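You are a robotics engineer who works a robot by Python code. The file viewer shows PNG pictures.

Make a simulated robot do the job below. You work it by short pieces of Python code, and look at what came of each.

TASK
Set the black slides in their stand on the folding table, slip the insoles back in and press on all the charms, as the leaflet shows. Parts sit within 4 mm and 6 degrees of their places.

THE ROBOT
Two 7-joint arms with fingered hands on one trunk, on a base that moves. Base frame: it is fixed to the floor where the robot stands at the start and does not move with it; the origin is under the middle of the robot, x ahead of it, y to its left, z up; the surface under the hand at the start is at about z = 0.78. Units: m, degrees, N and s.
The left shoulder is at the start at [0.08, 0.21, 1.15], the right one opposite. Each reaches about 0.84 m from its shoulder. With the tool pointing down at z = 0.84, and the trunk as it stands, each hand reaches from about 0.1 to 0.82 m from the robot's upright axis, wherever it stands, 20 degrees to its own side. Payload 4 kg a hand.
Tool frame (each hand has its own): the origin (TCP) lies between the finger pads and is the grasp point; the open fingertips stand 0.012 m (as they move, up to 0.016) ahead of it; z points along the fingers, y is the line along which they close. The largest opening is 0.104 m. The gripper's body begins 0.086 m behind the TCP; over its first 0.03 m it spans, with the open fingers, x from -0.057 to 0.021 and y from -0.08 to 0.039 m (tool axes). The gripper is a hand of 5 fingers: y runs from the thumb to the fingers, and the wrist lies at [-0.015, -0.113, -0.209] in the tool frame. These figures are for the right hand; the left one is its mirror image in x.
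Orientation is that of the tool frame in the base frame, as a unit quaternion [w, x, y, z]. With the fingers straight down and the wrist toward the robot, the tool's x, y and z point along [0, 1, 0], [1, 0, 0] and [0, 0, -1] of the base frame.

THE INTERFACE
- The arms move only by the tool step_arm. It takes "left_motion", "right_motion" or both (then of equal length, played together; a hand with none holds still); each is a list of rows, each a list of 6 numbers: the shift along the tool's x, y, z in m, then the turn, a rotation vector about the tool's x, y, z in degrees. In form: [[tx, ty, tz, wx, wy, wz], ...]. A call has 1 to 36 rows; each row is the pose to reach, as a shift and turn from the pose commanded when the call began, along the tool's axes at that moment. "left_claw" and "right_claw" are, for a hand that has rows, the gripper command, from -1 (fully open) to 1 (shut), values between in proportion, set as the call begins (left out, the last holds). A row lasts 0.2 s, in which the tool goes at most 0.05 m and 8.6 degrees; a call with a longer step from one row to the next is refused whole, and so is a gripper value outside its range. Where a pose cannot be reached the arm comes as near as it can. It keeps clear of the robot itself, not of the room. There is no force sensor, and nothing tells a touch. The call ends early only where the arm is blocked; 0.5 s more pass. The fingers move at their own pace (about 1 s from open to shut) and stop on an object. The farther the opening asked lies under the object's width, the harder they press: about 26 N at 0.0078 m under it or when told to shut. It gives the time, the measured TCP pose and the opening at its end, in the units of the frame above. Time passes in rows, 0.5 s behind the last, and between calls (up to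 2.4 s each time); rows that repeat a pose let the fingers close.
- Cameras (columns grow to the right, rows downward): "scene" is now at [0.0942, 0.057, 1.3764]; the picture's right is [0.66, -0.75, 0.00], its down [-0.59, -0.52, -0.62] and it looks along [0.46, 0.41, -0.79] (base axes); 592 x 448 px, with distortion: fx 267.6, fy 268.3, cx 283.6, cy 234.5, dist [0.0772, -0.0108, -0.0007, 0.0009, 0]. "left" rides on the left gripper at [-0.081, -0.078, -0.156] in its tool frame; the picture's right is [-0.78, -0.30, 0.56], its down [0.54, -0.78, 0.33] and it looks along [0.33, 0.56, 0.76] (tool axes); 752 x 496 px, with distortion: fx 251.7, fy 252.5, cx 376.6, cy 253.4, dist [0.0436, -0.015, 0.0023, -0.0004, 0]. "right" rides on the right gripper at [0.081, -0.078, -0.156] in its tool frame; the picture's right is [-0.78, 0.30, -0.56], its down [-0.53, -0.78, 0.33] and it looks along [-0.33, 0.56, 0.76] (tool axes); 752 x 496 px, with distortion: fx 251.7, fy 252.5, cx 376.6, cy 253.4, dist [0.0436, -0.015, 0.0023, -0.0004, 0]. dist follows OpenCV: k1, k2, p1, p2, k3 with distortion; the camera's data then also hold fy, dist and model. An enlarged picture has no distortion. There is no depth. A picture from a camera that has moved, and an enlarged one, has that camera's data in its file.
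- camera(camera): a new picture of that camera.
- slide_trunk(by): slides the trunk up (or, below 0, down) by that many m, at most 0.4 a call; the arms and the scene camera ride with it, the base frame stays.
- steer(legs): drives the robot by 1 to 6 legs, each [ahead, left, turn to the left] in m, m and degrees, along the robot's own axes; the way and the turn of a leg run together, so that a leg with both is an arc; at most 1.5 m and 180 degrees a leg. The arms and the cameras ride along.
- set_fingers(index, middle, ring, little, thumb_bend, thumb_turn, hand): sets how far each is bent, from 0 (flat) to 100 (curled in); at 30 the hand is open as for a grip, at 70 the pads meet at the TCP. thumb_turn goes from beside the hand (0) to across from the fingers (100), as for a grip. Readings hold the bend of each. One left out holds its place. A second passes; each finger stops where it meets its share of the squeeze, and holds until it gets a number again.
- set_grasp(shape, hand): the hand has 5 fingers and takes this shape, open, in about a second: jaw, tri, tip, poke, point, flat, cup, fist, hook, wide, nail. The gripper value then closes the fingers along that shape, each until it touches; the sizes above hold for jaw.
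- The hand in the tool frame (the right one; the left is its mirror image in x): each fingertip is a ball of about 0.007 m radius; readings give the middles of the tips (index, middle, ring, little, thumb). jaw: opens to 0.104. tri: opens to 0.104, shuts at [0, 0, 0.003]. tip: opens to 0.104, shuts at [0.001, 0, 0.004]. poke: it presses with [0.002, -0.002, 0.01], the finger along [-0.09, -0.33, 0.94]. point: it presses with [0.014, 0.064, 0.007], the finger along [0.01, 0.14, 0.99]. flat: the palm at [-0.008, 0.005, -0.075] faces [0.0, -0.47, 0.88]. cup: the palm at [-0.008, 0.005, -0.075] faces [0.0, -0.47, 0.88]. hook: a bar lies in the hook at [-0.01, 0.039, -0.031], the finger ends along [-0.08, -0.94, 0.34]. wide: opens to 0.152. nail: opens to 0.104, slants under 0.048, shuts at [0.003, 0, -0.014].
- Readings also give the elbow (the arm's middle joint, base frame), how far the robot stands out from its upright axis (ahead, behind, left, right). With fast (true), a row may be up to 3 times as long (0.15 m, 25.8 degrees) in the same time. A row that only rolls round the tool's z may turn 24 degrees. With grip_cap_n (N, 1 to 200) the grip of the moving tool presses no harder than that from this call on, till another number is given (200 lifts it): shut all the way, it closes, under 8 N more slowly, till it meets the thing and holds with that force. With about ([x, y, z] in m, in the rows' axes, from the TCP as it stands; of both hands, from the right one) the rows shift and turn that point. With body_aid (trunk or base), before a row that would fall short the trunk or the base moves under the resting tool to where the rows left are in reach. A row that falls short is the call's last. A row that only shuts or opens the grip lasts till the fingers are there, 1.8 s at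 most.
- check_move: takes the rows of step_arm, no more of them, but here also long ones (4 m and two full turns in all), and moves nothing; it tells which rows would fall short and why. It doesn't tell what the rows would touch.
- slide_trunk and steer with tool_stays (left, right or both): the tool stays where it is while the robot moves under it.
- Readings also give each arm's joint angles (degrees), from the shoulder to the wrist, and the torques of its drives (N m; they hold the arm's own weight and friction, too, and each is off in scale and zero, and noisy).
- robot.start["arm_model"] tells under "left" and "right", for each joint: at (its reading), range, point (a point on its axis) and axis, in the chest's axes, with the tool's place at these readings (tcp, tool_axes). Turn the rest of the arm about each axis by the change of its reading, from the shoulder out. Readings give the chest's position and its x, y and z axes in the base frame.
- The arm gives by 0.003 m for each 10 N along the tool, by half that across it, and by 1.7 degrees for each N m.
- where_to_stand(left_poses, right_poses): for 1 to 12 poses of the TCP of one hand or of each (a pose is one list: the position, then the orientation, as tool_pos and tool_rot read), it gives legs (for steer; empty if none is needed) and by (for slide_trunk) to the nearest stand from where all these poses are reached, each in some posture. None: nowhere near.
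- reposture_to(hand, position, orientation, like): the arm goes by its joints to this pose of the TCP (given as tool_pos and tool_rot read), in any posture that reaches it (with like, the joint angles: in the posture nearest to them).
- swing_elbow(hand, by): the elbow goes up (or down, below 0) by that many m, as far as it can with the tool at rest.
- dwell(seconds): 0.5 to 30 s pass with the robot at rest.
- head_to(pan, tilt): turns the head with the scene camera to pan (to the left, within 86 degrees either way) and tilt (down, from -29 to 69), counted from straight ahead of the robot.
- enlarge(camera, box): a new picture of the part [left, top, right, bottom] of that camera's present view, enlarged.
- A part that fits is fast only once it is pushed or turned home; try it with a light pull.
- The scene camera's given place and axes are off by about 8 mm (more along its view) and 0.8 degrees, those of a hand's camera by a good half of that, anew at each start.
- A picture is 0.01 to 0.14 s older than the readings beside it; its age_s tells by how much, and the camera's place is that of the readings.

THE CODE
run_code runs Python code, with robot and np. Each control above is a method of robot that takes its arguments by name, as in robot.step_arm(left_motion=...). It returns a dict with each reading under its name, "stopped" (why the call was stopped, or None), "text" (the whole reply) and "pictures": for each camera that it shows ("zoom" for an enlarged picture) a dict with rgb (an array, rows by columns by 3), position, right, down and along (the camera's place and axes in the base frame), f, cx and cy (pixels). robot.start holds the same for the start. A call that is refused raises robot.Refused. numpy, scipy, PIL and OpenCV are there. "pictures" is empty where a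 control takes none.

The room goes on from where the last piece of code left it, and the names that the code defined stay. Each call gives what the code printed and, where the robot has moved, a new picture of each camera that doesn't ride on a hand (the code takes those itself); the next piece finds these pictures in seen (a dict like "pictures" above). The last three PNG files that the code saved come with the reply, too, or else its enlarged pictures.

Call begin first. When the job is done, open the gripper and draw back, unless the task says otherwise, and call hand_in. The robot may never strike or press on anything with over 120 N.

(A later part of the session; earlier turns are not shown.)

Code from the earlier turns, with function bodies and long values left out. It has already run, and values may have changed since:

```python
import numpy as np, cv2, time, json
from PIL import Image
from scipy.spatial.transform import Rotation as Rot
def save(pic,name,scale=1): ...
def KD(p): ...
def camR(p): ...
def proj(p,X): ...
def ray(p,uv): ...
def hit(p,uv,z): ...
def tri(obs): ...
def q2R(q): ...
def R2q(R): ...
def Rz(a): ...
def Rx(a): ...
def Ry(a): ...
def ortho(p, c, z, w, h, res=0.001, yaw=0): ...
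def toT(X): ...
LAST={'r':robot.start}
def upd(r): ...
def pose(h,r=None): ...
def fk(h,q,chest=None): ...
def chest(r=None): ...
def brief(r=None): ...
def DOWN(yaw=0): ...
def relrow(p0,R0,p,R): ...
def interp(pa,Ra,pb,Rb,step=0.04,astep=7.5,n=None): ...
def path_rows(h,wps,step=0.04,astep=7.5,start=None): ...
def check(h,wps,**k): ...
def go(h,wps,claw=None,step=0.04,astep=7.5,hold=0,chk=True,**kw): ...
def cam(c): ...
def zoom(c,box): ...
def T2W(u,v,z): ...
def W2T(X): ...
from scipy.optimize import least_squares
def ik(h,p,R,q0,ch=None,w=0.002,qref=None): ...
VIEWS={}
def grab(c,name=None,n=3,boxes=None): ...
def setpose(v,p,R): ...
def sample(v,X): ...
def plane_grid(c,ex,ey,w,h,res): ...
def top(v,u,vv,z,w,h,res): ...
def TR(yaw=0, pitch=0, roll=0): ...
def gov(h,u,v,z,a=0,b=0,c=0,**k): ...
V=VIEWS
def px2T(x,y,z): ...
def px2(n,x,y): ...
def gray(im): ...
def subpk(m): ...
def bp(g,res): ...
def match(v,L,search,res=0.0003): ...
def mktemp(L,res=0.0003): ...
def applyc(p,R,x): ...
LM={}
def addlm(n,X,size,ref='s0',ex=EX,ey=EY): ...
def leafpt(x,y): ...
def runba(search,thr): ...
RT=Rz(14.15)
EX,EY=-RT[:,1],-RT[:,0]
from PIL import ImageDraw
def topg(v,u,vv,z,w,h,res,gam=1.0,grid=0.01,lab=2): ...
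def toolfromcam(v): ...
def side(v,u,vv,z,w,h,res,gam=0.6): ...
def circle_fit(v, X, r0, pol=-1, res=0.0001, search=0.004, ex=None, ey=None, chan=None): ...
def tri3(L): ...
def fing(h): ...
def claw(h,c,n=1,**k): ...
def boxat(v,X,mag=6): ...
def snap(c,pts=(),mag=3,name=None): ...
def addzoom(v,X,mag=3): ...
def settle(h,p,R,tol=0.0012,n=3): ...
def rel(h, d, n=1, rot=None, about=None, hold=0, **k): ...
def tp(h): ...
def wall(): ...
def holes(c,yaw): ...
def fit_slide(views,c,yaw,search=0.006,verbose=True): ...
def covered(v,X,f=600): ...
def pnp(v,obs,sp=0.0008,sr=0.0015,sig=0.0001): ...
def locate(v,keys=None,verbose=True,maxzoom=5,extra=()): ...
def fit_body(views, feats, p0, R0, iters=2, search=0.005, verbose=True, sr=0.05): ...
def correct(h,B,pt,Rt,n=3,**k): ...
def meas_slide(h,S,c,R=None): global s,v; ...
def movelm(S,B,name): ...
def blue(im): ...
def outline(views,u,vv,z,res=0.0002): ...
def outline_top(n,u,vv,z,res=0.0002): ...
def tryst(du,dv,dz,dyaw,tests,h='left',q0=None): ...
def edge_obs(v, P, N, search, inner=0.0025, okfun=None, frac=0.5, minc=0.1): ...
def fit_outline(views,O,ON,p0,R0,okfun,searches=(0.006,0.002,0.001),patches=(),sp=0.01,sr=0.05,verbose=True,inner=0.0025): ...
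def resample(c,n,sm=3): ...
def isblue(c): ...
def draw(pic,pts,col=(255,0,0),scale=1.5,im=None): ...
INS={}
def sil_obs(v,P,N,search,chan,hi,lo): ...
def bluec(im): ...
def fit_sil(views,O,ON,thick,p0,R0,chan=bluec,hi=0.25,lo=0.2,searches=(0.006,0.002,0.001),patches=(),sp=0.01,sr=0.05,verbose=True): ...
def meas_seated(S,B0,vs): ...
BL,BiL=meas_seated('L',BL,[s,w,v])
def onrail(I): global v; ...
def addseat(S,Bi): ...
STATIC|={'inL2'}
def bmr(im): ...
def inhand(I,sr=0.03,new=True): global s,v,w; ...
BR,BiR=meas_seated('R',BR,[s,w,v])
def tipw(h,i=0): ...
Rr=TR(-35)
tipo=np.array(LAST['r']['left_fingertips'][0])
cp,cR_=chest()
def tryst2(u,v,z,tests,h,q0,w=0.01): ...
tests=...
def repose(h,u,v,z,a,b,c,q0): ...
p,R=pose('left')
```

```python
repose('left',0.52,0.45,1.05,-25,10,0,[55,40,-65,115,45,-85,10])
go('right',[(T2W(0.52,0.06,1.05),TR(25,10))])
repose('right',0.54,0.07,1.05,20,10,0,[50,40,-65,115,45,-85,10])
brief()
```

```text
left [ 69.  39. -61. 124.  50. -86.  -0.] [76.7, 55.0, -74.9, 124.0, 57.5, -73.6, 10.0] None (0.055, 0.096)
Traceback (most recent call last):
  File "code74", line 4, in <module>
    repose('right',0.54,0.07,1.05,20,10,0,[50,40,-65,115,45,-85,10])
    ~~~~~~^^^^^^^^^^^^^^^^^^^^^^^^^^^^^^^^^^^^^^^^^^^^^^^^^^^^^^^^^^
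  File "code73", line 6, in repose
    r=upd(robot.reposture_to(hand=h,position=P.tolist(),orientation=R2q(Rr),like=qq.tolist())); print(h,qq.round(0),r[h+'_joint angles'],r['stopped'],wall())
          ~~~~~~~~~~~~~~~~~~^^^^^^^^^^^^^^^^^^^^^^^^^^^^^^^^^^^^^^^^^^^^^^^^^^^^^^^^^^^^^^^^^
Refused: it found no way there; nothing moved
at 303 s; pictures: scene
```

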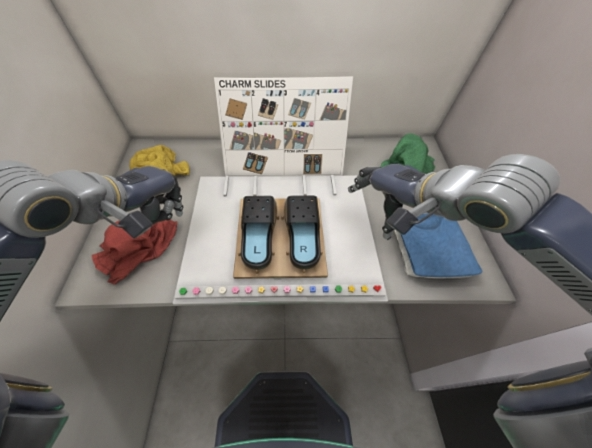

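```python
brief()
for (u,vv,z,a,b) in [(0.52,0.06,1.05,25,10),(0.50,0.0,1.0,10,20),(0.50,0.0,1.02,0,30),(0.52,0.05,1.0,10,10)]:
    P=T2W(u,vv,z); Rr=TR(a,b); done=False
    for q0 in ([60,55,-70,120,50,-80,10],[30,20,-30,120,20,-80,0]):
        qq,e=ik('right',P,Rr,q0,w=0.02); print(qq.round(0),round(e,2))
        try:
            r=upd(robot.reposture_to(hand='right',position=P.tolist(),orientation=R2q(Rr),like=qq.tolist())); print('->',r['right_joint angles'],wall()); done=r['right_joint angles'][1]>0
            if done: break
        except robot.Refused as ex: print(ex)
    if done: break
brief()
```

```text
t=302.7 stopped=None base=[0.0152, 0.2544, 13.7] chestz=1.259 out=[0.518, 0.27, 0.527, 0.554]
 left p=[0.3937, 0.5648, 1.0492] q=[0.068, 0.769, 0.634, 0.054] open=0.0002 J=[77.0, 54.7, -75.3, 124.0, 57.2, -73.3, 9.8] el=[0.0161, 0.7159, 1.0826]
 right p=[0.4914, 0.1856, 1.0517] q=[0.035, 0.428, 0.9, 0.078] open=0.1038 J=[-106.6, -66.1, 97.0, 125.1, 55.8, -65.2, 23.3] el=[0.2678, -0.1746, 1.136]
[ 69.  48. -71. 125.  49. -79.  12.] 0.0
it found no way there; nothing moved
[  36.   25.  -28.  125.   34. -100.  -10.] 0.01
it found no way there; nothing moved
[ 71.  -6. -45. 131.  28. -79. -31.] 0.03
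-> [-75.2, -50.2, 72.9, 131.1, 30.7, -50.3, 21.5] (0.055, 0.099)
[ 41.  -4. -17. 131.  28. -78. -28.] 0.01
-> [-74.2, -47.9, 73.4, 131.1, 31.4, -51.4, 18.8] (0.056, 0.109)
[ 58. -19. -34. 136.  22. -61. -32.] 0.03
-> [82.4, -27.9, -49.9, 136.3, 23.9, -66.5, -46.0] (0.055, 0.3)
[ 35. -15. -15. 136.  21. -58. -23.] 0.02
-> [34.7, -16.0, -13.6, 136.3, 21.9, -58.4, -24.4] (0.055, 0.303)
[ 74.  38. -85. 126.  26. -78.  23.] 0.01
-> [74.5, 35.6, -83.4, 127.1, 25.6, -79.3, 20.6] (0.055, 0.154)
t=315.7 stopped=None base=[0.0152, 0.2544, 13.7] chestz=1.258 out=[0.519, 0.27, 0.528, 0.453]
 left p=[0.396, 0.5636, 1.0489] q=[0.068, 0.769, 0.634, 0.054] open=0.0002 J=[76.8, 54.9, -75.0, 124.0, 57.4, -73.5, 9.9] el=[0.02, 0.7181, 1.0782]
 right p=[0.4916, 0.1747, 0.9995] q=[0.047, 0.541, 0.836, 0.071] open=0.1038 J=[74.5, 35.6, -83.4, 127.1, 25.6, -79.3, 20.6] el=[0.2122, -0.093, 1.014]
at 316 s; pictures: scene
```

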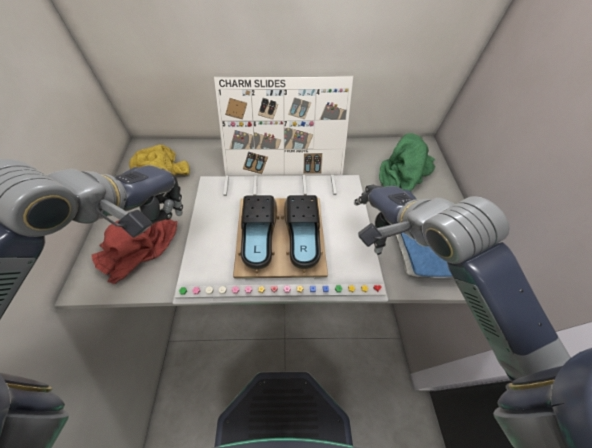

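```python
upd(robot.set_grasp(shape='poke',hand='right')); upd(robot.dwell(seconds=0.5)); fing('right')
Rr=TR(30); tipo=np.array(LAST['r']['right_fingertips'][0])
u_,v_=0.568,0.1755
P=T2W(u_,v_,0.8333+0.007)-Rr@tipo
go('right',[(P+[0,0,0.07],Rr,0.03),(P+[0,0,0.008],Rr,0.015)],hold=1); print(settle('right',P+[0,0,0.008],Rr),W2T(tipw('right'))*1000)
for k in range(5):
    r=rel('right',[0,0,-0.004 if k==0 else -0.0022],n=2); print(k,tp('right'),W2T(tipw('right'))*1000,r['right_joint torques'])
rel('right',[0,0,0.11],n=5); print(wall(),LAST['r']['right_joint angles'])
print(check('right',[(T2W(0.76,0.15,0.96),TR(50,0,0)),(T2W(0.77,0.17,0.96),RT@Ry(18)@Rz(50)@DOWN(0))]))
```

```text
right poke 0.0001 [71.0, 93.0, 95.0, 96.0, 100.0, 98.0] [  3.7  -1.5   3.3  -9.4  -3.7 -47.6 -25.1  -6.5 -54.4 -36.7  -8.4 -62.6   7.3  -4.3 -38.8]
[-1.4788 -1.297   0.2   ] [569.5653 174.5861 848.9211]
0 right T=[570.8 174.2 847.8] ypr=[30.1  0.3  0.4] open=0.1 [570.693  177.0849 844.9247] [-1.16, 6.07, 2.12, 3.46, -0.33, 0.87, -0.13]
1 right T=[570.8 172.9 845.6] ypr=[30.1  0.3  0.4] open=0.1 [570.6661 175.751  842.7247] [-0.4, 5.16, 1.79, 3.55, -0.39, 0.92, -0.19]
2 right T=[569.8 173.3 844.7] ypr=[30.1  0.3  0.4] open=0.1 [569.7208 176.0924 841.8247] [-1.09, 5.12, 1.81, 3.63, -0.38, 0.89, -0.18]
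3 right T=[569.6 174.7 843.2] ypr=[30.1  0.5  0.3] open=0.1 [569.2475 176.6838 840.017 ] [-0.75, 5.49, 1.39, 2.51, -0.43, 0.49, -0.33]
4 right T=[570.6 174.  843.1] ypr=[30.1  0.6  0.5] open=0.1 [568.6546 175.2801 840.507 ] [-0.36, 5.0, 0.79, 1.61, -0.4, -0.08, -0.32]
(0.055, 0.171) [40.3, 46.1, -75.9, 103.6, 35.6, -73.9, 19.6]
right hand would fall short: row 8 (row 8: joint 4 at its end (1 is at the shoulder); short by 0.01 m and 7.0 degrees; no clear posture reaches the last pose from here; it does with the base 0.1 m ahead and 0.0 to the left; it does with the tool turned by [10.0, -28.0, -1.0] degrees about the base axes; with body_aid the robot looks for a place from which the rows are in reach)
right fingertips at the last pose, as now bent (base frame): [[0.706, 0.357, 0.957], [0.728, 0.352, 1.003], [0.743, 0.343, 1.008], [0.755, 0.337, 1.011], [0.714, 0.359, 1.0]]
at 328 s; pictures: scene
```

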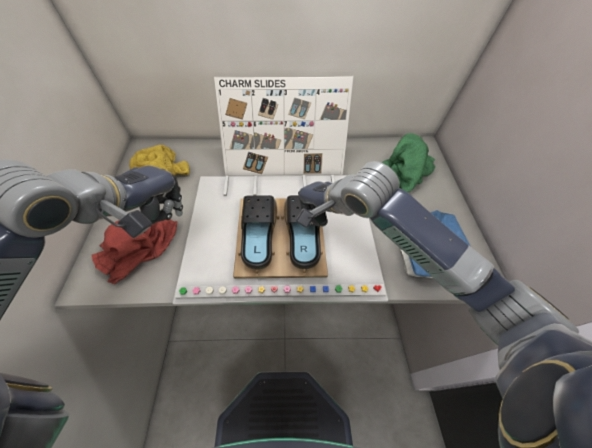

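```python
f=INS['R']['patch'][0]; L=dict(f[2]); L['X']=BR[0]+BR[1]@[-0.11087,0.00113,-0.04327]; L['ex']=BR[1]@f[3]; L['ey']=BR[1]@f[4]; LM['inR2']=L
STATIC-={'inL2'}
go('right',[(T2W(0.78,0.17,0.95),TR(55,0,0),0.03)],hold=1); print(tp('right'),wall(),LAST['r']['right_joint angles'])
pts=[T2W(0.56,0.18,0.83),T2W(0.56,0.31,0.83),T2W(0.71,0.18,0.85),T2W(0.71,0.31,0.85)]
w=locate(snap('right',pts,mag=3)); s=locate(snap('scene',pts,mag=5)); v=locate(snap('left',pts,mag=3))
print(W2T(w['position']))
BL,BiL=meas_seated('L',BL,[s,w,v]); BR,BiR=meas_seated('R',BR,[s,w,v])
save(topg(w,0.63,0.245,0.833,0.28,0.28,0.0003,0.7),'a.png'); save(w,'b.png',1.5)
```

```text
!! right stopped None err mm [2.5 2.2 0.9]
right T=[783.  171.5 950.9] ypr=[54.8 -0.1 -0. ] open=0.1 (0.055, 0.287) [4.7, 74.0, -53.4, 21.6, 78.2, -61.3, -50.4]
locate right 8 [] dp [0.66 0.77 0.14] dr [ 0.02 -0.01  0.01] emax 0.12
locate scene 14 [] dp [ 0.13 -0.26 -0.65] dr [ 0.04 -0.01  0.02] emax 0.34
locate left 17 [] dp [-0.52 -0.08  0.06] dr [-0.03 -0.01 -0.02] emax 0.16
[0.6765 0.1578 1.1047]
body T= [669.98 309.18 875.75] ypr [ 0.02 -0.   -0.1 ] ['s1', 's2', 's3', 's4', 's5', 's6', 's7', 'r0', 'r1', 'r2', 'r3', 'r4', 'r5', 'l0', 'l1', 'l2', 'l3', 'l4', 'l5', 'l6', 'l7'] emax 0.13
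outline T= [517.38 316.08 835.29] ypr [ -0.38  -0.84 -10.95] n [34, 14, 62] patches 0 med 0.27 inl 0.58
insole in slide frame [-152.61    7.02  -40.43] letter [-112.44    0.75  -42.26] 2 letter in insole [37.34 -5.26  0.13]
body T= [669.16 179.02 875.9 ] ypr [-0.19  0.05 -0.05] ['s0', 's1', 's3', 's4', 's5', 's6', 's7', 'r1', 'r2', 'r3', 'r4', 'l0', 'l1', 'l2', 'l3', 'l4', 'l5', 'l6', 'l7'] emax 0.60
outline T= [517.   178.77 833.01] ypr [-1.56  0.66 -3.57] n [64, 13, 62] patches 0 med 0.41 inl 0.49
insole in slide frame [-152.13   -0.72  -43.01] letter [-111.34    1.14  -43.03] 2 letter in insole [38.96  1.69 -0.02]
at 330 s; pictures: scene, a.png, b.png
```

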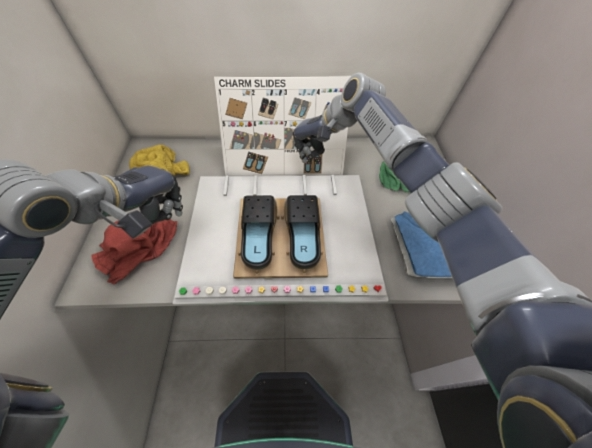

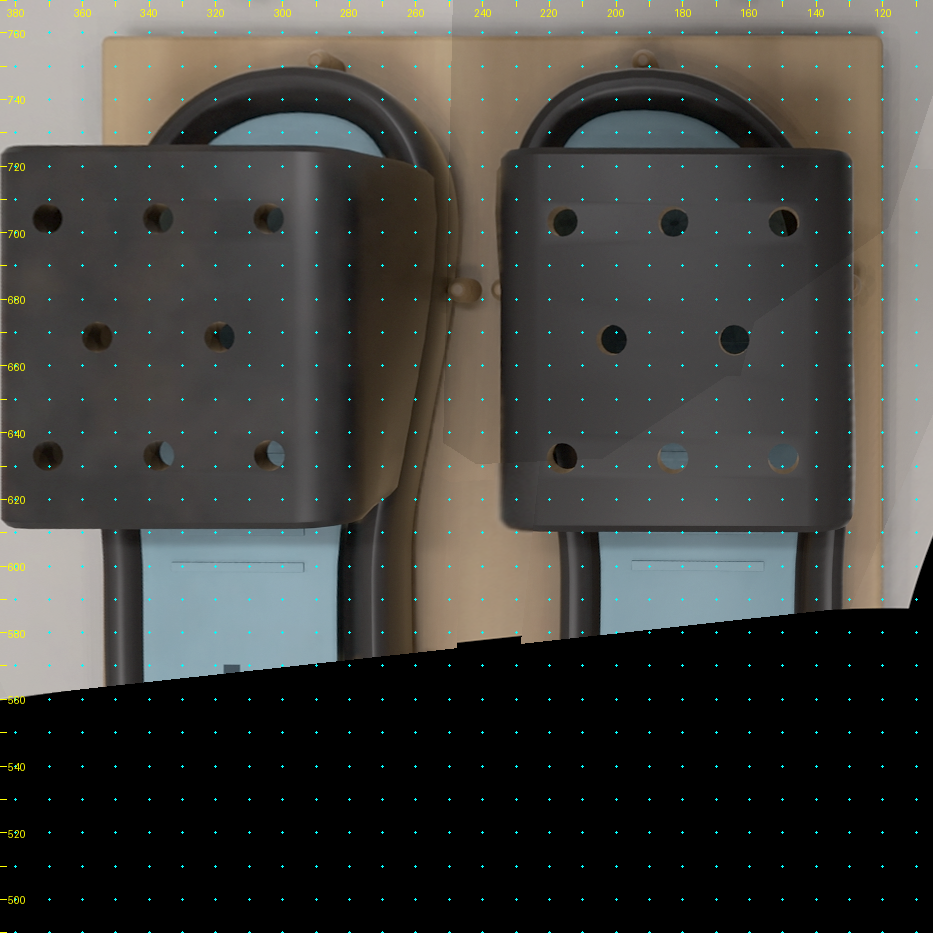

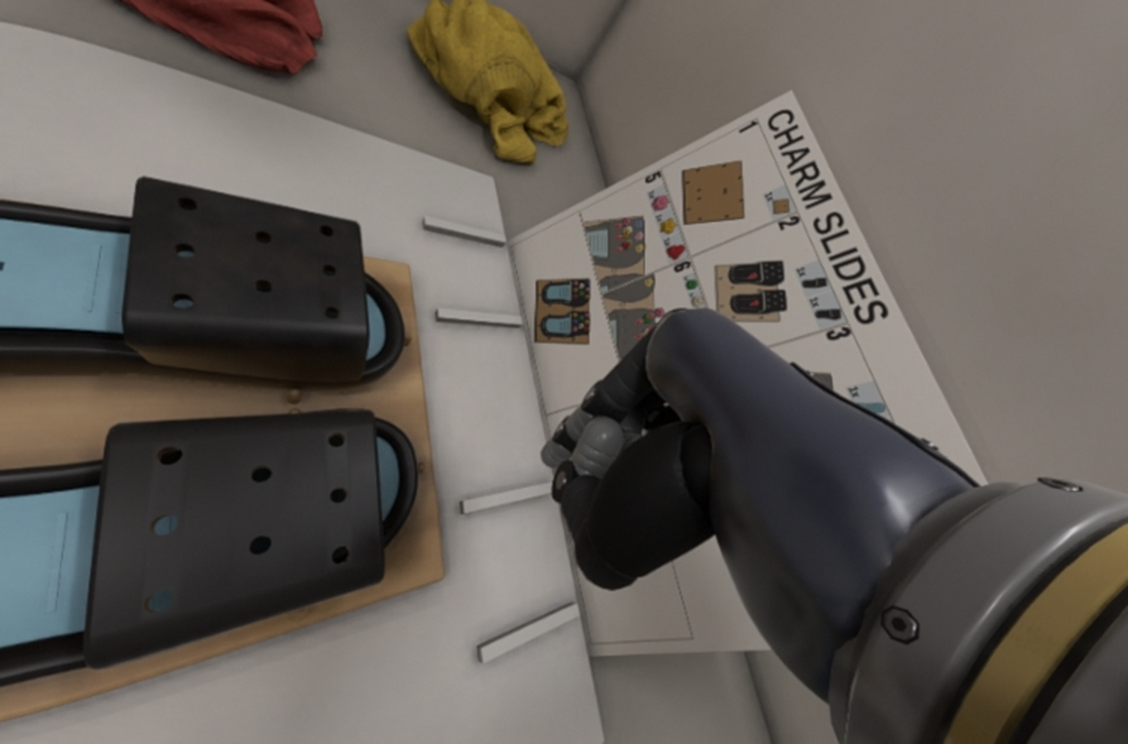

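```python
STATIC|={'inL2','inR2'}
go('right',[(T2W(0.56,0.10,0.95),TR(10),0.04),(T2W(0.53,0.10,0.875),TR(0),0.03)],hold=1); print(tp('right'),wall(),LAST['r']['right_joint angles'])
upd(robot.set_grasp(shape='tip',hand='right')); claw('right',0.45); fing('right')
CV0=[0.4515,0.2455+0.255]
def cpos(k,z=0.8095): return T2W(0.4505,0.5005-0.034*k,z)
w=snap('right',[cpos(k) for k in (7,9,11,13,15)],mag=5,name='rc1'); locate(w)
print(W2T(w['position']))
save(np.vstack([topg(w,0.4505,vv,0.8095,0.15,0.04,0.00011,grid=0.005) for vv in (0.21,0.06)]),'a.png'); save(w,'b.png',1.5)
```

```text
!! right stopped None err mm [ 1.7 -4.  -0.9]
right T=[530.7  95.7 874.1] ypr=[ 0.5 -0.  -0.2] open=0.1 (0.055, 0.183) [65.0, 29.1, -96.2, 109.1, 6.5, -74.6, 39.5]
right tip 0.0262 [58.0, 93.0, 95.0, 96.0, 60.0, 100.0] [ -0.5  21.    4.   -9.6  -2.9 -46.8 -25.2  -6.1 -55.6 -36.9  -8.5 -62.4  -0.1 -22.1   3.1]
locate right 5 ['inL2', 'inR2'] dp [-0.15  0.67  0.66] dr [ 0.01  0.06 -0.04] emax 0.14
[0.4562 0.1764 1.0286]
at 337 s; pictures: scene, a.png, b.png
```

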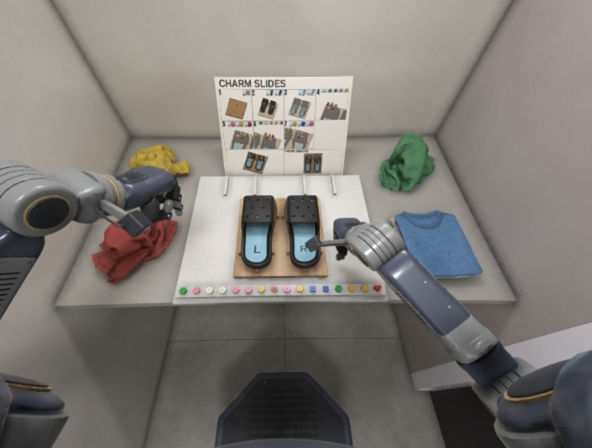

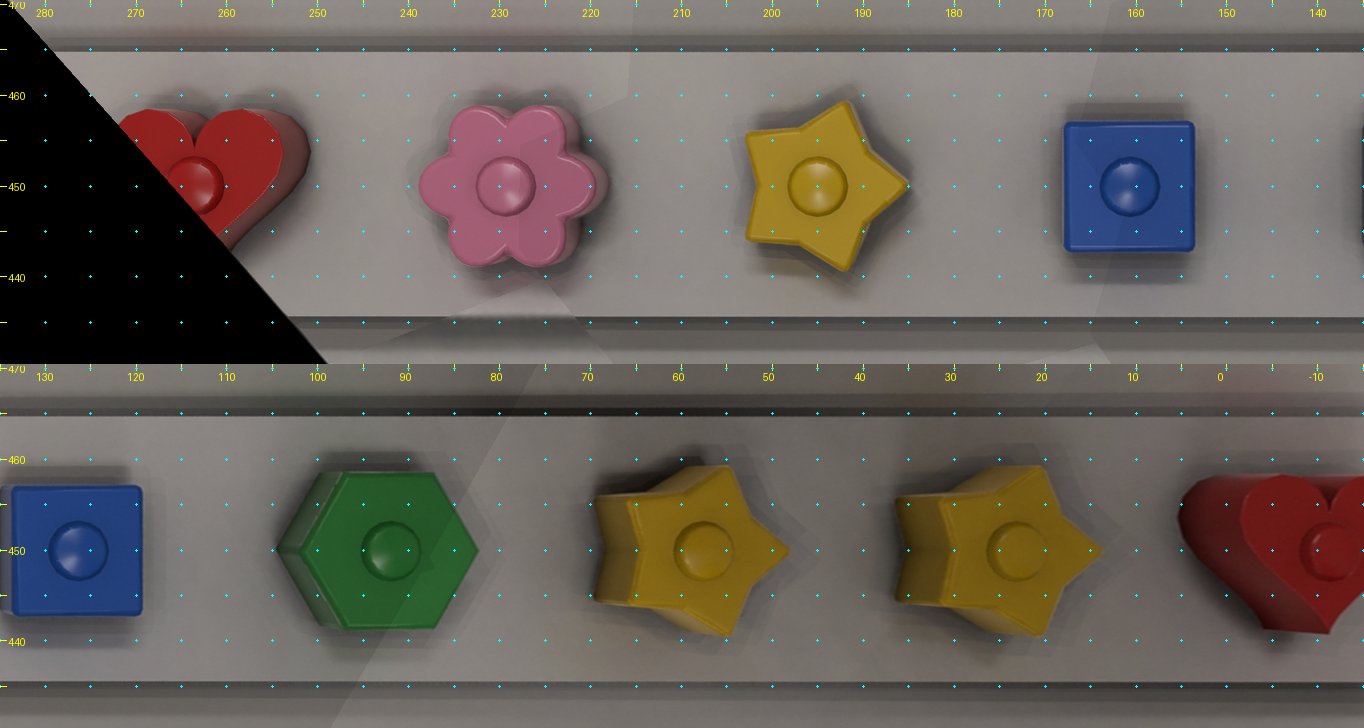

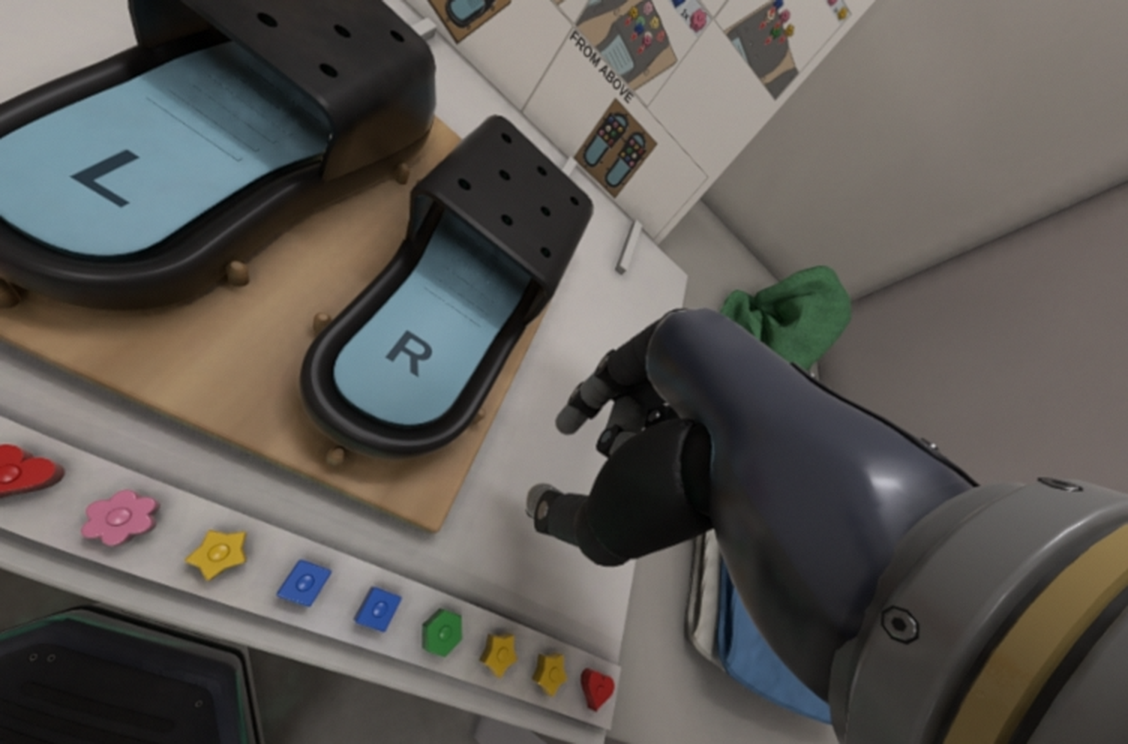

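```python
lib13 = r'''
def shape_pts(kind):
    t=np.linspace(0,2*np.pi,720,endpoint=False)
    def poly(P):
        P=np.array(P); return np.vstack([P[i]+(P[(i+1)%len(P)]-P[i])*np.linspace(0,1,60,endpoint=False)[:,None] for i in range(len(P))])
    def pol(r,a): return [r*np.cos(np.radians(a)),r*np.sin(np.radians(a))]
    if kind=='round': c=np.c_[np.cos(t),np.sin(t)]*CD['round']
    if kind=='square': c=poly([pol(10.0,45+90*i) for i in range(4)])
    if kind=='hex': c=poly([pol(9.9,60*i) for i in range(6)])
    if kind=='star': c=poly([pol(10.1 if i%2==0 else 6.4,36*i) for i in range(10)])
    if kind=='flower':
        a=(t+np.pi/6)%(np.pi/3)-np.pi/6; r=5.75*np.cos(a)+np.sqrt(3.8**2-(5.75*np.sin(a))**2); c=np.c_[r*np.cos(t),r*np.sin(t)]
    if kind=='heart': c=np.c_[16*np.sin(t)**3*0.6,0.6*(13*np.cos(t)-5*np.cos(2*t)-2*np.cos(3*t)-np.cos(4*t))+1.15]
    return resample(c/1000,72,sm=1.5)
CD={'round':10.0,'thick':0.0085,'stem_r':0.003,'stem_l':0.008}
KIND=['hex','flower','round','round','flower','flower','star','heart','flower','star','square','square','hex','star','star','heart']
def cchan(kind):
    def f(im):
        r,g,b=im[...,0],im[...,1],im[...,2]; m=im.mean(-1)+6
        if kind=='hex': return (g-(r+b)/2)/m/0.6
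        if kind=='square': return (b-r)/m/0.9
        if kind=='star': return ((r+g)/2-b)/m/1.0
        if kind=='heart': return (r-(g+b)/2)/m/1.0
        if kind=='flower': return (r-g)/m/0.4
        if kind=='round': return (g-b)/m/0.12
    return f
def best_tile(v,X):
    b=v; bs=-1
    for t in v['tiles']:
        uv=proj(t,X); H,W=t['rgb'].shape[:2]; m=min(uv[0],W-uv[0],uv[1],H-uv[1])
        if m>30 and t['f']+min(m,150)*0.3>bs: b=t; bs=t['f']+min(m,150)*0.3
    return b
def charm_mask(t,O,p,R,th,ss=2):
    a=proj(t,O@R.T+p); b=proj(t,(O-[0,0,th])@R.T+p); H,W=t['rgb'].shape[:2]; M=np.zeros((H*ss,W*ss),np.uint8)
    f=lambda x:np.round(((x+0.5)*ss-0.5)*16).astype(np.int32)
    cv2.fillPoly(M,[f(a)],1,shift=4); cv2.fillPoly(M,[f(b)],1,shift=4)
    for i in range(len(O)):
        j=(i+1)%len(O); cv2.fillConvexPoly(M,f(np.array([a[i],a[j],b[j],b[i]])),1,shift=4)
    return M
def seg_dist(o,X,a,b):
    # least distance of segment a-b from the sight lines o->X, in front of X only
    best=np.full(len(X),9.)
    for s in np.linspace(0,1,9):
        c=a+(b-a)*s; d=X-o; L=np.linalg.norm(d,axis=1); d=d/L[:,None]; tt=np.clip((c-o)@d.T,0,L-0.002); best=np.minimum(best,np.linalg.norm(o+d*tt[:,None]-c,axis=1))
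    return best
def charm_edges(v,kind,p,R,search,occ=(),inner=True):
    O,ON=SHP[kind]; th=CD['thick']; t=best_tile(v,p); o=v['position']; M=charm_mask(t,O,p,R,th); img=t['rgb'].astype(np.float32)
    N=ON@R.T; facing=((o-(O@R.T+p))*N).sum(1)>0; rows=[]
    Oz=O-np.outer(facing,[0,0,th]); P=Oz@R.T+p; Tn=np.cross(R[:,2],N)
    uv=proj(t,P); tg=proj(t,P+Tn*1e-4)-uv; tg/=np.linalg.norm(tg,axis=1)[:,None]+1e-12; n2=np.c_[tg[:,1],-tg[:,0]]
    ref=np.where(facing[:,None],proj(t,P-R[:,2]*1e-4)-uv,proj(t,P+N*1e-4)-uv); n2*=np.sign((n2*ref).sum(1))[:,None]
    ppm=t['f']/((p-o)@camR(v)[:,2])/1000; H,W=img.shape[:2]
    q=np.round((uv+n2*max(0.35*ppm,1.5)+0.5)*2-0.5).astype(int); ins=(q[:,0]>0)&(q[:,0]<2*W)&(q[:,1]>0)&(q[:,1]<2*H)
    ok=ins.copy(); ok[ins]=M[q[ins,1],q[ins,0]]==0
    for a,b,r in occ: ok&=seg_dist(o,P,a,b)>r
    s=np.arange(-(search*1000+0.9),search*1000+0.9,0.08)*ppm; G=uv[:,None]+n2[:,None]*s[None,:,None]
    im=np.mean([cv2.remap(img,(G[...,0]+k*tg[:,None,0]).astype(np.float32),(G[...,1]+k*tg[:,None,1]).astype(np.float32),cv2.INTER_LINEAR) for k in (-1,0,1)],0)
    im=cv2.GaussianBlur(im,(7,1),1.2); c=np.clip(cchan(kind)(im),-0.3,1.2); k=8; D=c[:,:-2*k]-c[:,2*k:]
    for i in np.nonzero(ok)[0]:
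        d=D[i]*(c[i,:-2*k]>0.42)*(c[i,2*k:]<0.5); j=np.argmax(d)
        if d[j]<0.3: continue
        seg=im[i,j:j+2*k+1]; dv=seg[-1]-seg[0]; y=(seg-seg[0])@dv/(dv@dv+1e-6); m=np.nonzero(y>0.5)[0]
        if len(m)==0 or m[0]==0: continue
        m=m[0]; e=uv[i]+n2[i]*(s[j+m-1]+(s[1]-s[0])*(0.5-y[m-1])/(y[m]-y[m-1]))
        nn=np.cross(ray(t,e),ray(t,e+tg[i])); rows.append((Oz[i],nn/np.linalg.norm(nn),o,e))
    return rows
def fit_charm(views,kind,p0,R0,searches=(0.003,0.0015,0.0008),sp=0.005,sr=(0.08,0.08,0.15),occ=(),verbose=True,extra=None,tag=''):
    p,R=np.array(p0),np.array(R0); sr=np.array(sr,float)*np.ones(3)
    if kind=='round': sr[2]=1e-4
    for search in searches:
        rs=[charm_edges(v,kind,p,R,search,occ) for v in views]; rows=sum(rs,[])
        if len(rows)<8: print('fit_charm: too few edges'); return p0,R0,dict(n=[len(r) for r in rs],inl=0,rs=rs)
        A=np.array([r[0] for r in rows]); Nn=np.array([r[1] for r in rows]); Oo=np.array([r[2] for r in rows])
        def g(x):
            pp,RR=applyc(p0,R0,x); return np.r_[((A@RR.T+pp-Oo)*Nn).sum(1)/0.0002,(R0@x[:3])/sp,x[3:]/sr,extra(pp,RR) if extra else []]
        x0=np.r_[R0.T@(p-p0),Rot.from_matrix(R0.T@R).as_rotvec()]; sc=[1e-3]*3+[0.05]*3; n=len(rows)
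        def rob(fs):
            def h(x):
                r=g(x); r[:n]=np.sign(r[:n])*fs*np.sqrt(np.log1p((r[:n]/fs)**2)); return r
            return h
        s=least_squares(rob(max(2,search/0.0005)),x0,x_scale=sc); s=least_squares(rob(1.2),s.x,x_scale=sc); p,R=applyc(p0,R0,s.x)
    e=np.abs(g(s.x)[:n])*0.2; info=dict(n=[len(r) for r in rs],inl=float((e<0.3).mean()),rs=rs)
    if verbose: print(tag,kind,'T=',(W2T(p)*1000).round(2),'ypr',Rot.from_matrix(RT.T@R).as_euler('ZYX',degrees=True).round(1),'n',info['n'],'med %.2f inl %.2f'%(np.median(e),info['inl']))
    return p,R,info
def show_charm(views,kind,p,R,info=None,half=0.024,size=460,pts=(),gam=0.7,stem=True):
    O,ON=SHP[kind]; out=[]
    for i,v in enumerate(views):
        t=best_tile(v,p); c=p-R[:,2]*0.007; d=c-v['position']; d/=np.linalg.norm(d); ex=np.cross(d,[0,0,1.]); ex/=np.linalg.norm(ex); ey=np.cross(d,ex)
        res=2*half/size; im=sample(v,plane_grid(c,ex,ey,2*half,2*half,res)); I=Image.fromarray((255*(im/255.)**gam).astype(np.uint8)); dr=ImageDraw.Draw(I)
        def dot(X,col):
            r=np.asarray(X).reshape(-1,3)-v['position']; Y=v['position']+r*(((c-v['position'])@d)/(r@d))[:,None]-c
            for x,y in zip(Y@ex/res+(size-1)/2,Y@ey/res+(size-1)/2): dr.rectangle([x-0.5,y-0.5,x+0.5,y+0.5],fill=col)
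        dot(O@R.T+p,(0,255,255)); fc=((v['position']-p)@(ON@R.T).T)>0; dot((O[fc]-[0,0,CD['thick']])@R.T+p,(0,255,255))
        a=np.linspace(0,2*np.pi,16,endpoint=False); ring=np.c_[np.cos(a),np.sin(a),0*a]
        if stem: dot((ring*CD['stem_r']-[0,0,CD['thick']+CD['stem_l']])@R.T+p,(255,0,255))
        dot(p,(0,255,255))
        for X in pts: dot(X,(0,255,0))
        if info is not None and i<len(info['rs']):
            for r in info['rs'][i]: dot(v['position']+ray(t,r[3]),(255,255,255))
        out.append(np.array(I))
    return np.hstack(out)
'''
open('lib13.py','w').write(lib13); exec(lib13)
SHP={k:shape_pts(k) for k in set(KIND)}
RR0=RT@Rz(-90); ims=[]
for k,vs in ((10,['rc1','r5','l1']),(9,['rc1','r5','l1']),(8,['rc1','r5','l6']),(7,['r6','r4','l1']),(12,['rc1','r5','l4']),(3,['l6','l1','r8'])):
    vv=[V[n] for n in vs]; p,R,info=fit_charm(vv,KIND[k],cpos(k,0.8115),RR0,tag=str(k)); ims.append(show_charm(vv,KIND[k],p,R,info,half=0.016,size=400,stem=False))
save(np.vstack(ims[:3]),'a.png'); save(np.vstack(ims[3:]),'b.png')
```

```text
10 square T= [450.04 160.86 812.49] ypr [-89.9  -1.1   0.8] n [72, 71, 10] med 0.05 inl 0.86
9 star T= [450.17 194.85 811.53] ypr [-89.6   0.9   1. ] n [72, 68, 64] med 0.13 inl 0.81
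8 flower T= [450.16 228.36 811.27] ypr [-90.2   6.2   1.6] n [70, 67, 65] med 0.16 inl 0.76
7 heart T= [450.42 262.71 811.39] ypr [-89.9  -0.4  -0.2] n [62, 66, 66] med 0.08 inl 0.78
12 hex T= [449.99  93.04 812.32] ypr [-89.1  -9.2   2.2] n [72, 56, 30] med 0.18 inl 0.70
3 round T= [451.37 399.21 810.54] ypr [-89.2  -7.3 -12.1] n [71, 71, 71] med 0.32 inl 0.49
at 337 s; pictures: a.png, b.png
```

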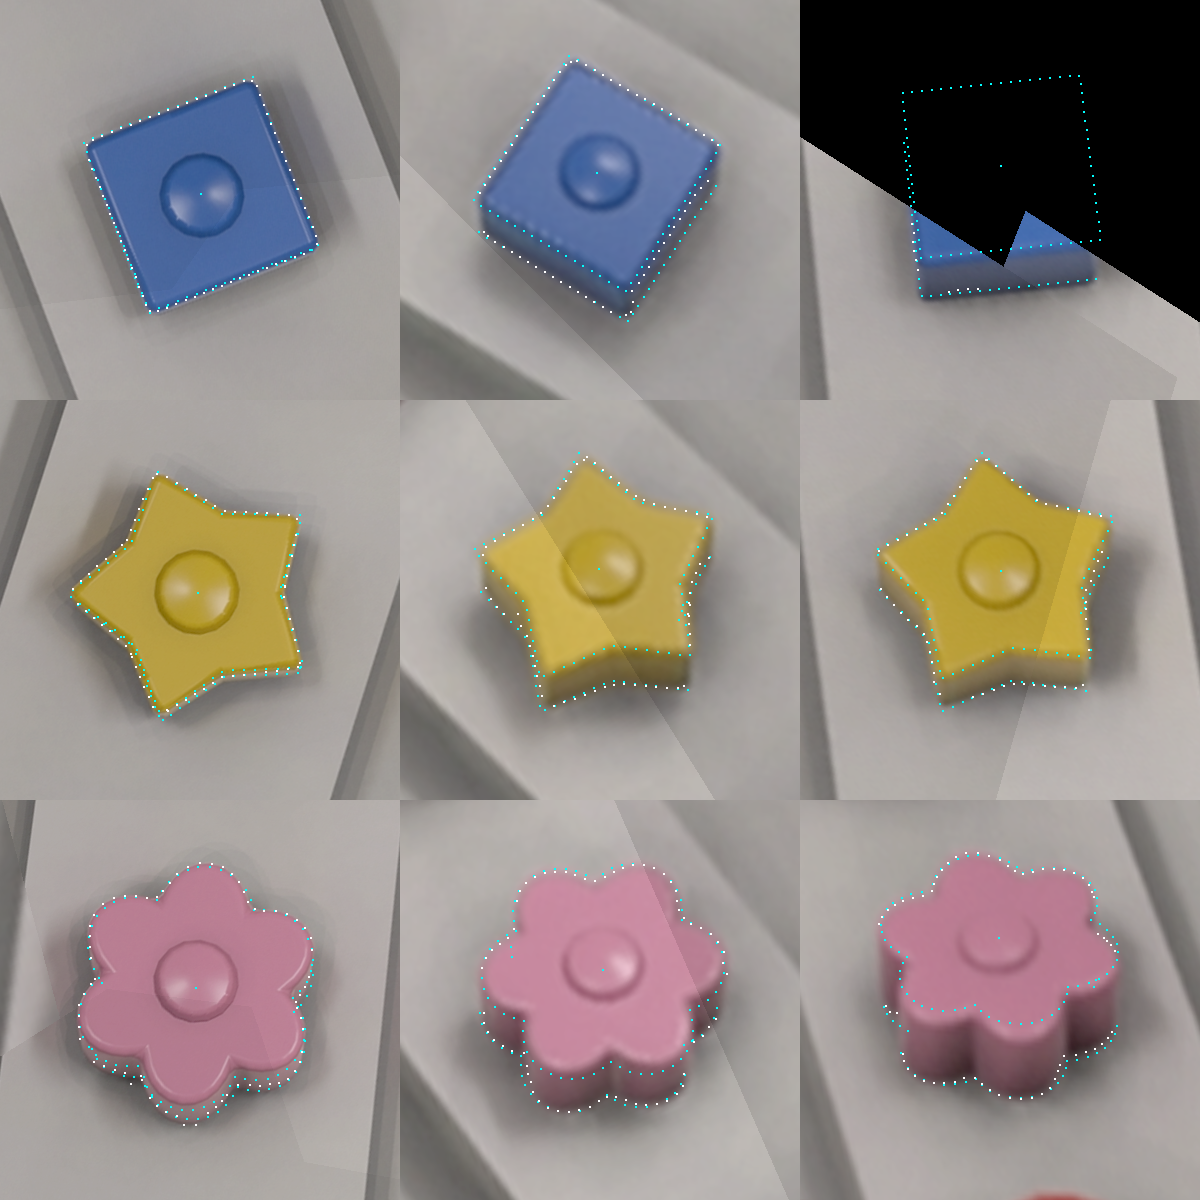

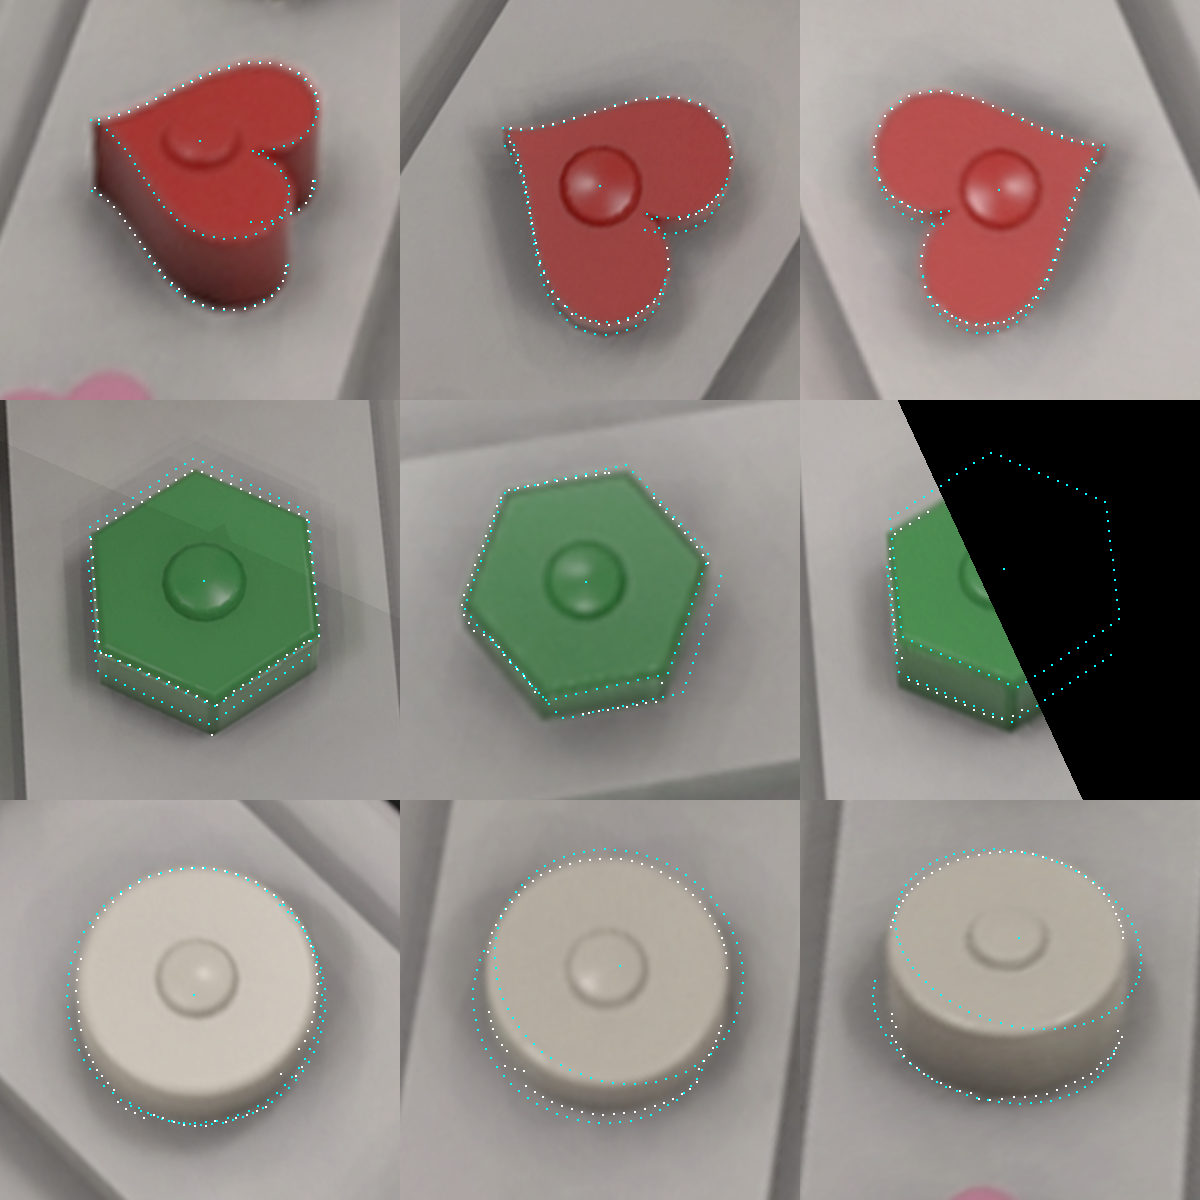

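```python
lib14 = r'''
def cpos(k,z=0.8115): return T2W(0.4502,0.5008-0.034*k,z)
def dome(v,X,search=0.003,R=None,r0=0.0032,res=0.00008):
    # centre of the dome's foot circle (a dark ring) in the plane through X
    ex=EX if R is None else -R[:,1]; ey=EY if R is None else -R[:,0]
    w=2*(r0+search+0.0015); im=sample(v,plane_grid(X,ex,ey,w,w,res)).astype(np.float32); g=np.log(im.mean(2)+8); N=g.shape[0]; c0=(N-1)/2
    g=cv2.GaussianBlur(g,(0,0),0.00012/res); 
    k=int((r0+0.001)/res); yy,xx=np.mgrid[-k:k+1,-k:k+1]; rr=np.hypot(xx,yy)*res+1e-9
    gx=cv2.Sobel(g,cv2.CV_32F,1,0)/8/res*1e-3; gy=cv2.Sobel(g,cv2.CV_32F,0,1)/8/res*1e-3; mg=np.hypot(gx,gy); sq=1/np.sqrt(mg**2+0.15**2); gx*=sq; gy*=sq
    wgt=np.exp(-((rr-r0)/0.00022)**2); wgt/=wgt.sum()
    m=cv2.matchTemplate(gx,(wgt*xx*res/rr).astype(np.float32),cv2.TM_CCORR)+cv2.matchTemplate(gy,(wgt*yy*res/rr).astype(np.float32),cv2.TM_CCORR)
    i,j,s=subpk(m)
    return X+(i+k-c0)*res*ex+(j+k-c0)*res*ey,s
'''
open('lib14.py','w').write(lib14); exec(lib14)
CD['round']=9.5; CD['thick']=0.0083; SHP={k:shape_pts(k) for k in set(KIND)}
for k in (3,7,8,9,10,12):
    L=[]
    for n in VIEWS:
        x=V[n]; uv=proj(x,cpos(k)); H,W=x['rgb'].shape[:2]
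        if not(20<uv[0]<W-20 and 20<uv[1]<H-20): continue
        d=cpos(k)-x['position']; 
        if -d[2]/np.linalg.norm(d)<0.75: continue
        Y,sc=dome(x,cpos(k))
        if sc>0.3: L.append((x['position'],Y))
    X,e=tri3(L); print(k,W2T(X)*1000,len(L),(e*1000).round(2))
claw('right',0.55); fing('right')
P=cpos(11)+[0,0,0.020]
go('right',[(P+[0,0,0.03],TR(0),0.02),(P,TR(0),0.01)],hold=1); print(tp('right'),LAST['r']['right_joint angles'])
def relpos(X):
    global w
    w=snap('right',[X],mag=6); Y,sc=dome(w,X); p,R=toolfromcam(w); return W2T(p-Y)*1000,sc,W2T(w['position'])[2]*1000
print(relpos(cpos(11)))
for d in [(1,0,0),(1,0,0),(-1,0,0),(-1,0,0),(-0.5,0,0),(0,1,0),(0,1,0),(0,-1,0),(0,-1,0),(0,-0.5,0),(0,0,-2),(0,0,-2),(0,0,2),(0,0,2)]:
    rel('right',np.array(d)/1000,n=1,hold=1); print(d,relpos(cpos(11)),tp('right'))
save(w['tiles'][0],'a.png',1.5)
```

```text
3 [450.4368 398.5082 811.4858] 8 [0.1  0.11 0.11 0.08 0.05 0.02 0.06 0.12]
7 [450.4164 262.7176 811.3435] 11 [0.06 0.07 0.05 0.02 0.15 0.08 0.08 0.04 0.1  0.06 0.09]
8 [450.3478 228.8026 811.6264] 14 [0.02 0.06 0.08 0.05 0.09 0.1  0.15 0.08 0.08 0.04 0.09 0.14 0.05 0.28]
9 [450.3233 194.8554 811.6332] 13 [0.06 0.08 0.05 0.06 0.11 0.18 0.04 0.1  0.1  0.06 0.1  0.09 0.27]
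10 [450.3008 160.916  811.5914] 11 [0.08 0.12 0.07 0.1  0.14 0.05 0.12 0.09 0.13 0.05 0.28]
12 [450.2764  93.06   811.8422] 10 [0.14 0.17 0.07 0.05 0.15 0.1  0.15 0.19 0.13 0.34]
right tip 0.0227 [60.0, 93.0, 95.0, 96.0, 61.0, 100.0] [  0.1  19.5   3.1  -9.1  -3.  -48.1 -25.2  -6.1 -55.6 -35.6  -8.1 -62.3  -0.6 -19.4   3.2]
!! right stopped None err mm [-2.3  3.6  1.3]
right T=[448.8 130.9 832.8] ypr=[ 0.1 -0.1 -0.1] open=23.3 [80.9, 30.0, -129.3, 114.3, -7.8, -72.5, 57.7]
(array([-4.69  ,  7.4954, 20.9047]), 0.37053337693214417, np.float64(986.6322507795271))
(1, 0, 0) (array([-3.0199,  0.9368, 20.6911]), 0.31445425748825073, np.float64(986.2469505209087)) right T=[449.7 130.5 832.6] ypr=[ 0.1 -0.1 -0.1] open=23.3
(1, 0, 0) (array([-3.0445,  0.9566, 20.739 ]), 0.31792935729026794, np.float64(986.2901324730989)) right T=[449.8 130.5 832.7] ypr=[ 0.1 -0.1 -0.1] open=23.3
(-1, 0, 0) (array([-3.0268,  0.9459, 20.7991]), 0.3258345127105713, np.float64(986.341151202212)) right T=[449.7 130.4 832.7] ypr=[ 0.1 -0.1 -0.1] open=23.3
(-1, 0, 0) (array([ 1.126 ,  5.6613, 20.7832]), 0.3469616174697876, np.float64(986.3893143177036)) right T=[449.4 131.5 832.5] ypr=[-0.1 -0.1 -0.1] open=23.3
(-0.5, 0, 0) (array([-1.111 ,  4.1503, 19.2656]), 0.4037717282772064, np.float64(985.0343400808453)) right T=[447.7 130.7 830.8] ypr=[-0.1 -0.1 -0.1] open=23.3
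(0, 1, 0) (array([-1.1326,  4.0923, 19.2652]), 0.37022560834884644, np.float64(985.0344175211844)) right T=[447.6 130.6 830.8] ypr=[-0.1 -0.1 -0.1] open=23.3
(0, 1, 0) (array([-0.9039,  3.9567, 18.997 ]), 0.3385680317878723, np.float64(984.5251029887714)) right T=[450.2 134.2 831. ] ypr=[ 0.1 -0.1 -0.1] open=23.3
(0, -1, 0) (array([ 2.1318,  4.0556, 19.3642]), 0.3334466516971588, np.float64(984.9943020615153)) right T=[448.8 132.5 830.6] ypr=[-0.1 -0.1 -0.1] open=23.3
(0, -1, 0) (array([-4.9179,  8.3242, 19.7684]), 0.3771511912345886, np.float64(985.1775333114035)) right T=[448.5 132.1 831.1] ypr=[-0.1 -0.1 -0.1] open=23.3
(0, -0.5, 0) (array([-4.9851,  8.3403, 19.6673]), 0.37162265181541443, np.float64(985.0780709340308)) right T=[448.5 132.1 831. ] ypr=[-0.1 -0.1 -0.1] open=23.3
(0, 0, -2) (array([-0.0028,  3.1055, 16.6207]), 0.38298720121383667, np.float64(982.0878999791087)) right T=[449.6 131.3 828.7] ypr=[-0.1 -0.1 -0.1] open=23.3
(0, 0, -2) (array([-5.377 ,  1.0724, 15.7516]), -1, np.float64(981.3063120743706)) right T=[448.5 130.4 827. ] ypr=[ 0.1 -0.1 -0.1] open=23.3
(0, 0, 2) (array([-5.2793,  6.5352, 18.3586]), -1, np.float64(983.9440740369205)) right T=[448.8 129.7 831. ] ypr=[-0.1 -0.1 -0.1] open=23.3
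(0, 0, 2) (array([-0.8335,  3.6722, 20.222 ]), 0.3409680724143982, np.float64(985.8111279162225)) right T=[448.9 130.7 831.6] ypr=[ 0.1 -0.1 -0.1] open=23.3
at 348 s; pictures: scene, a.png
```

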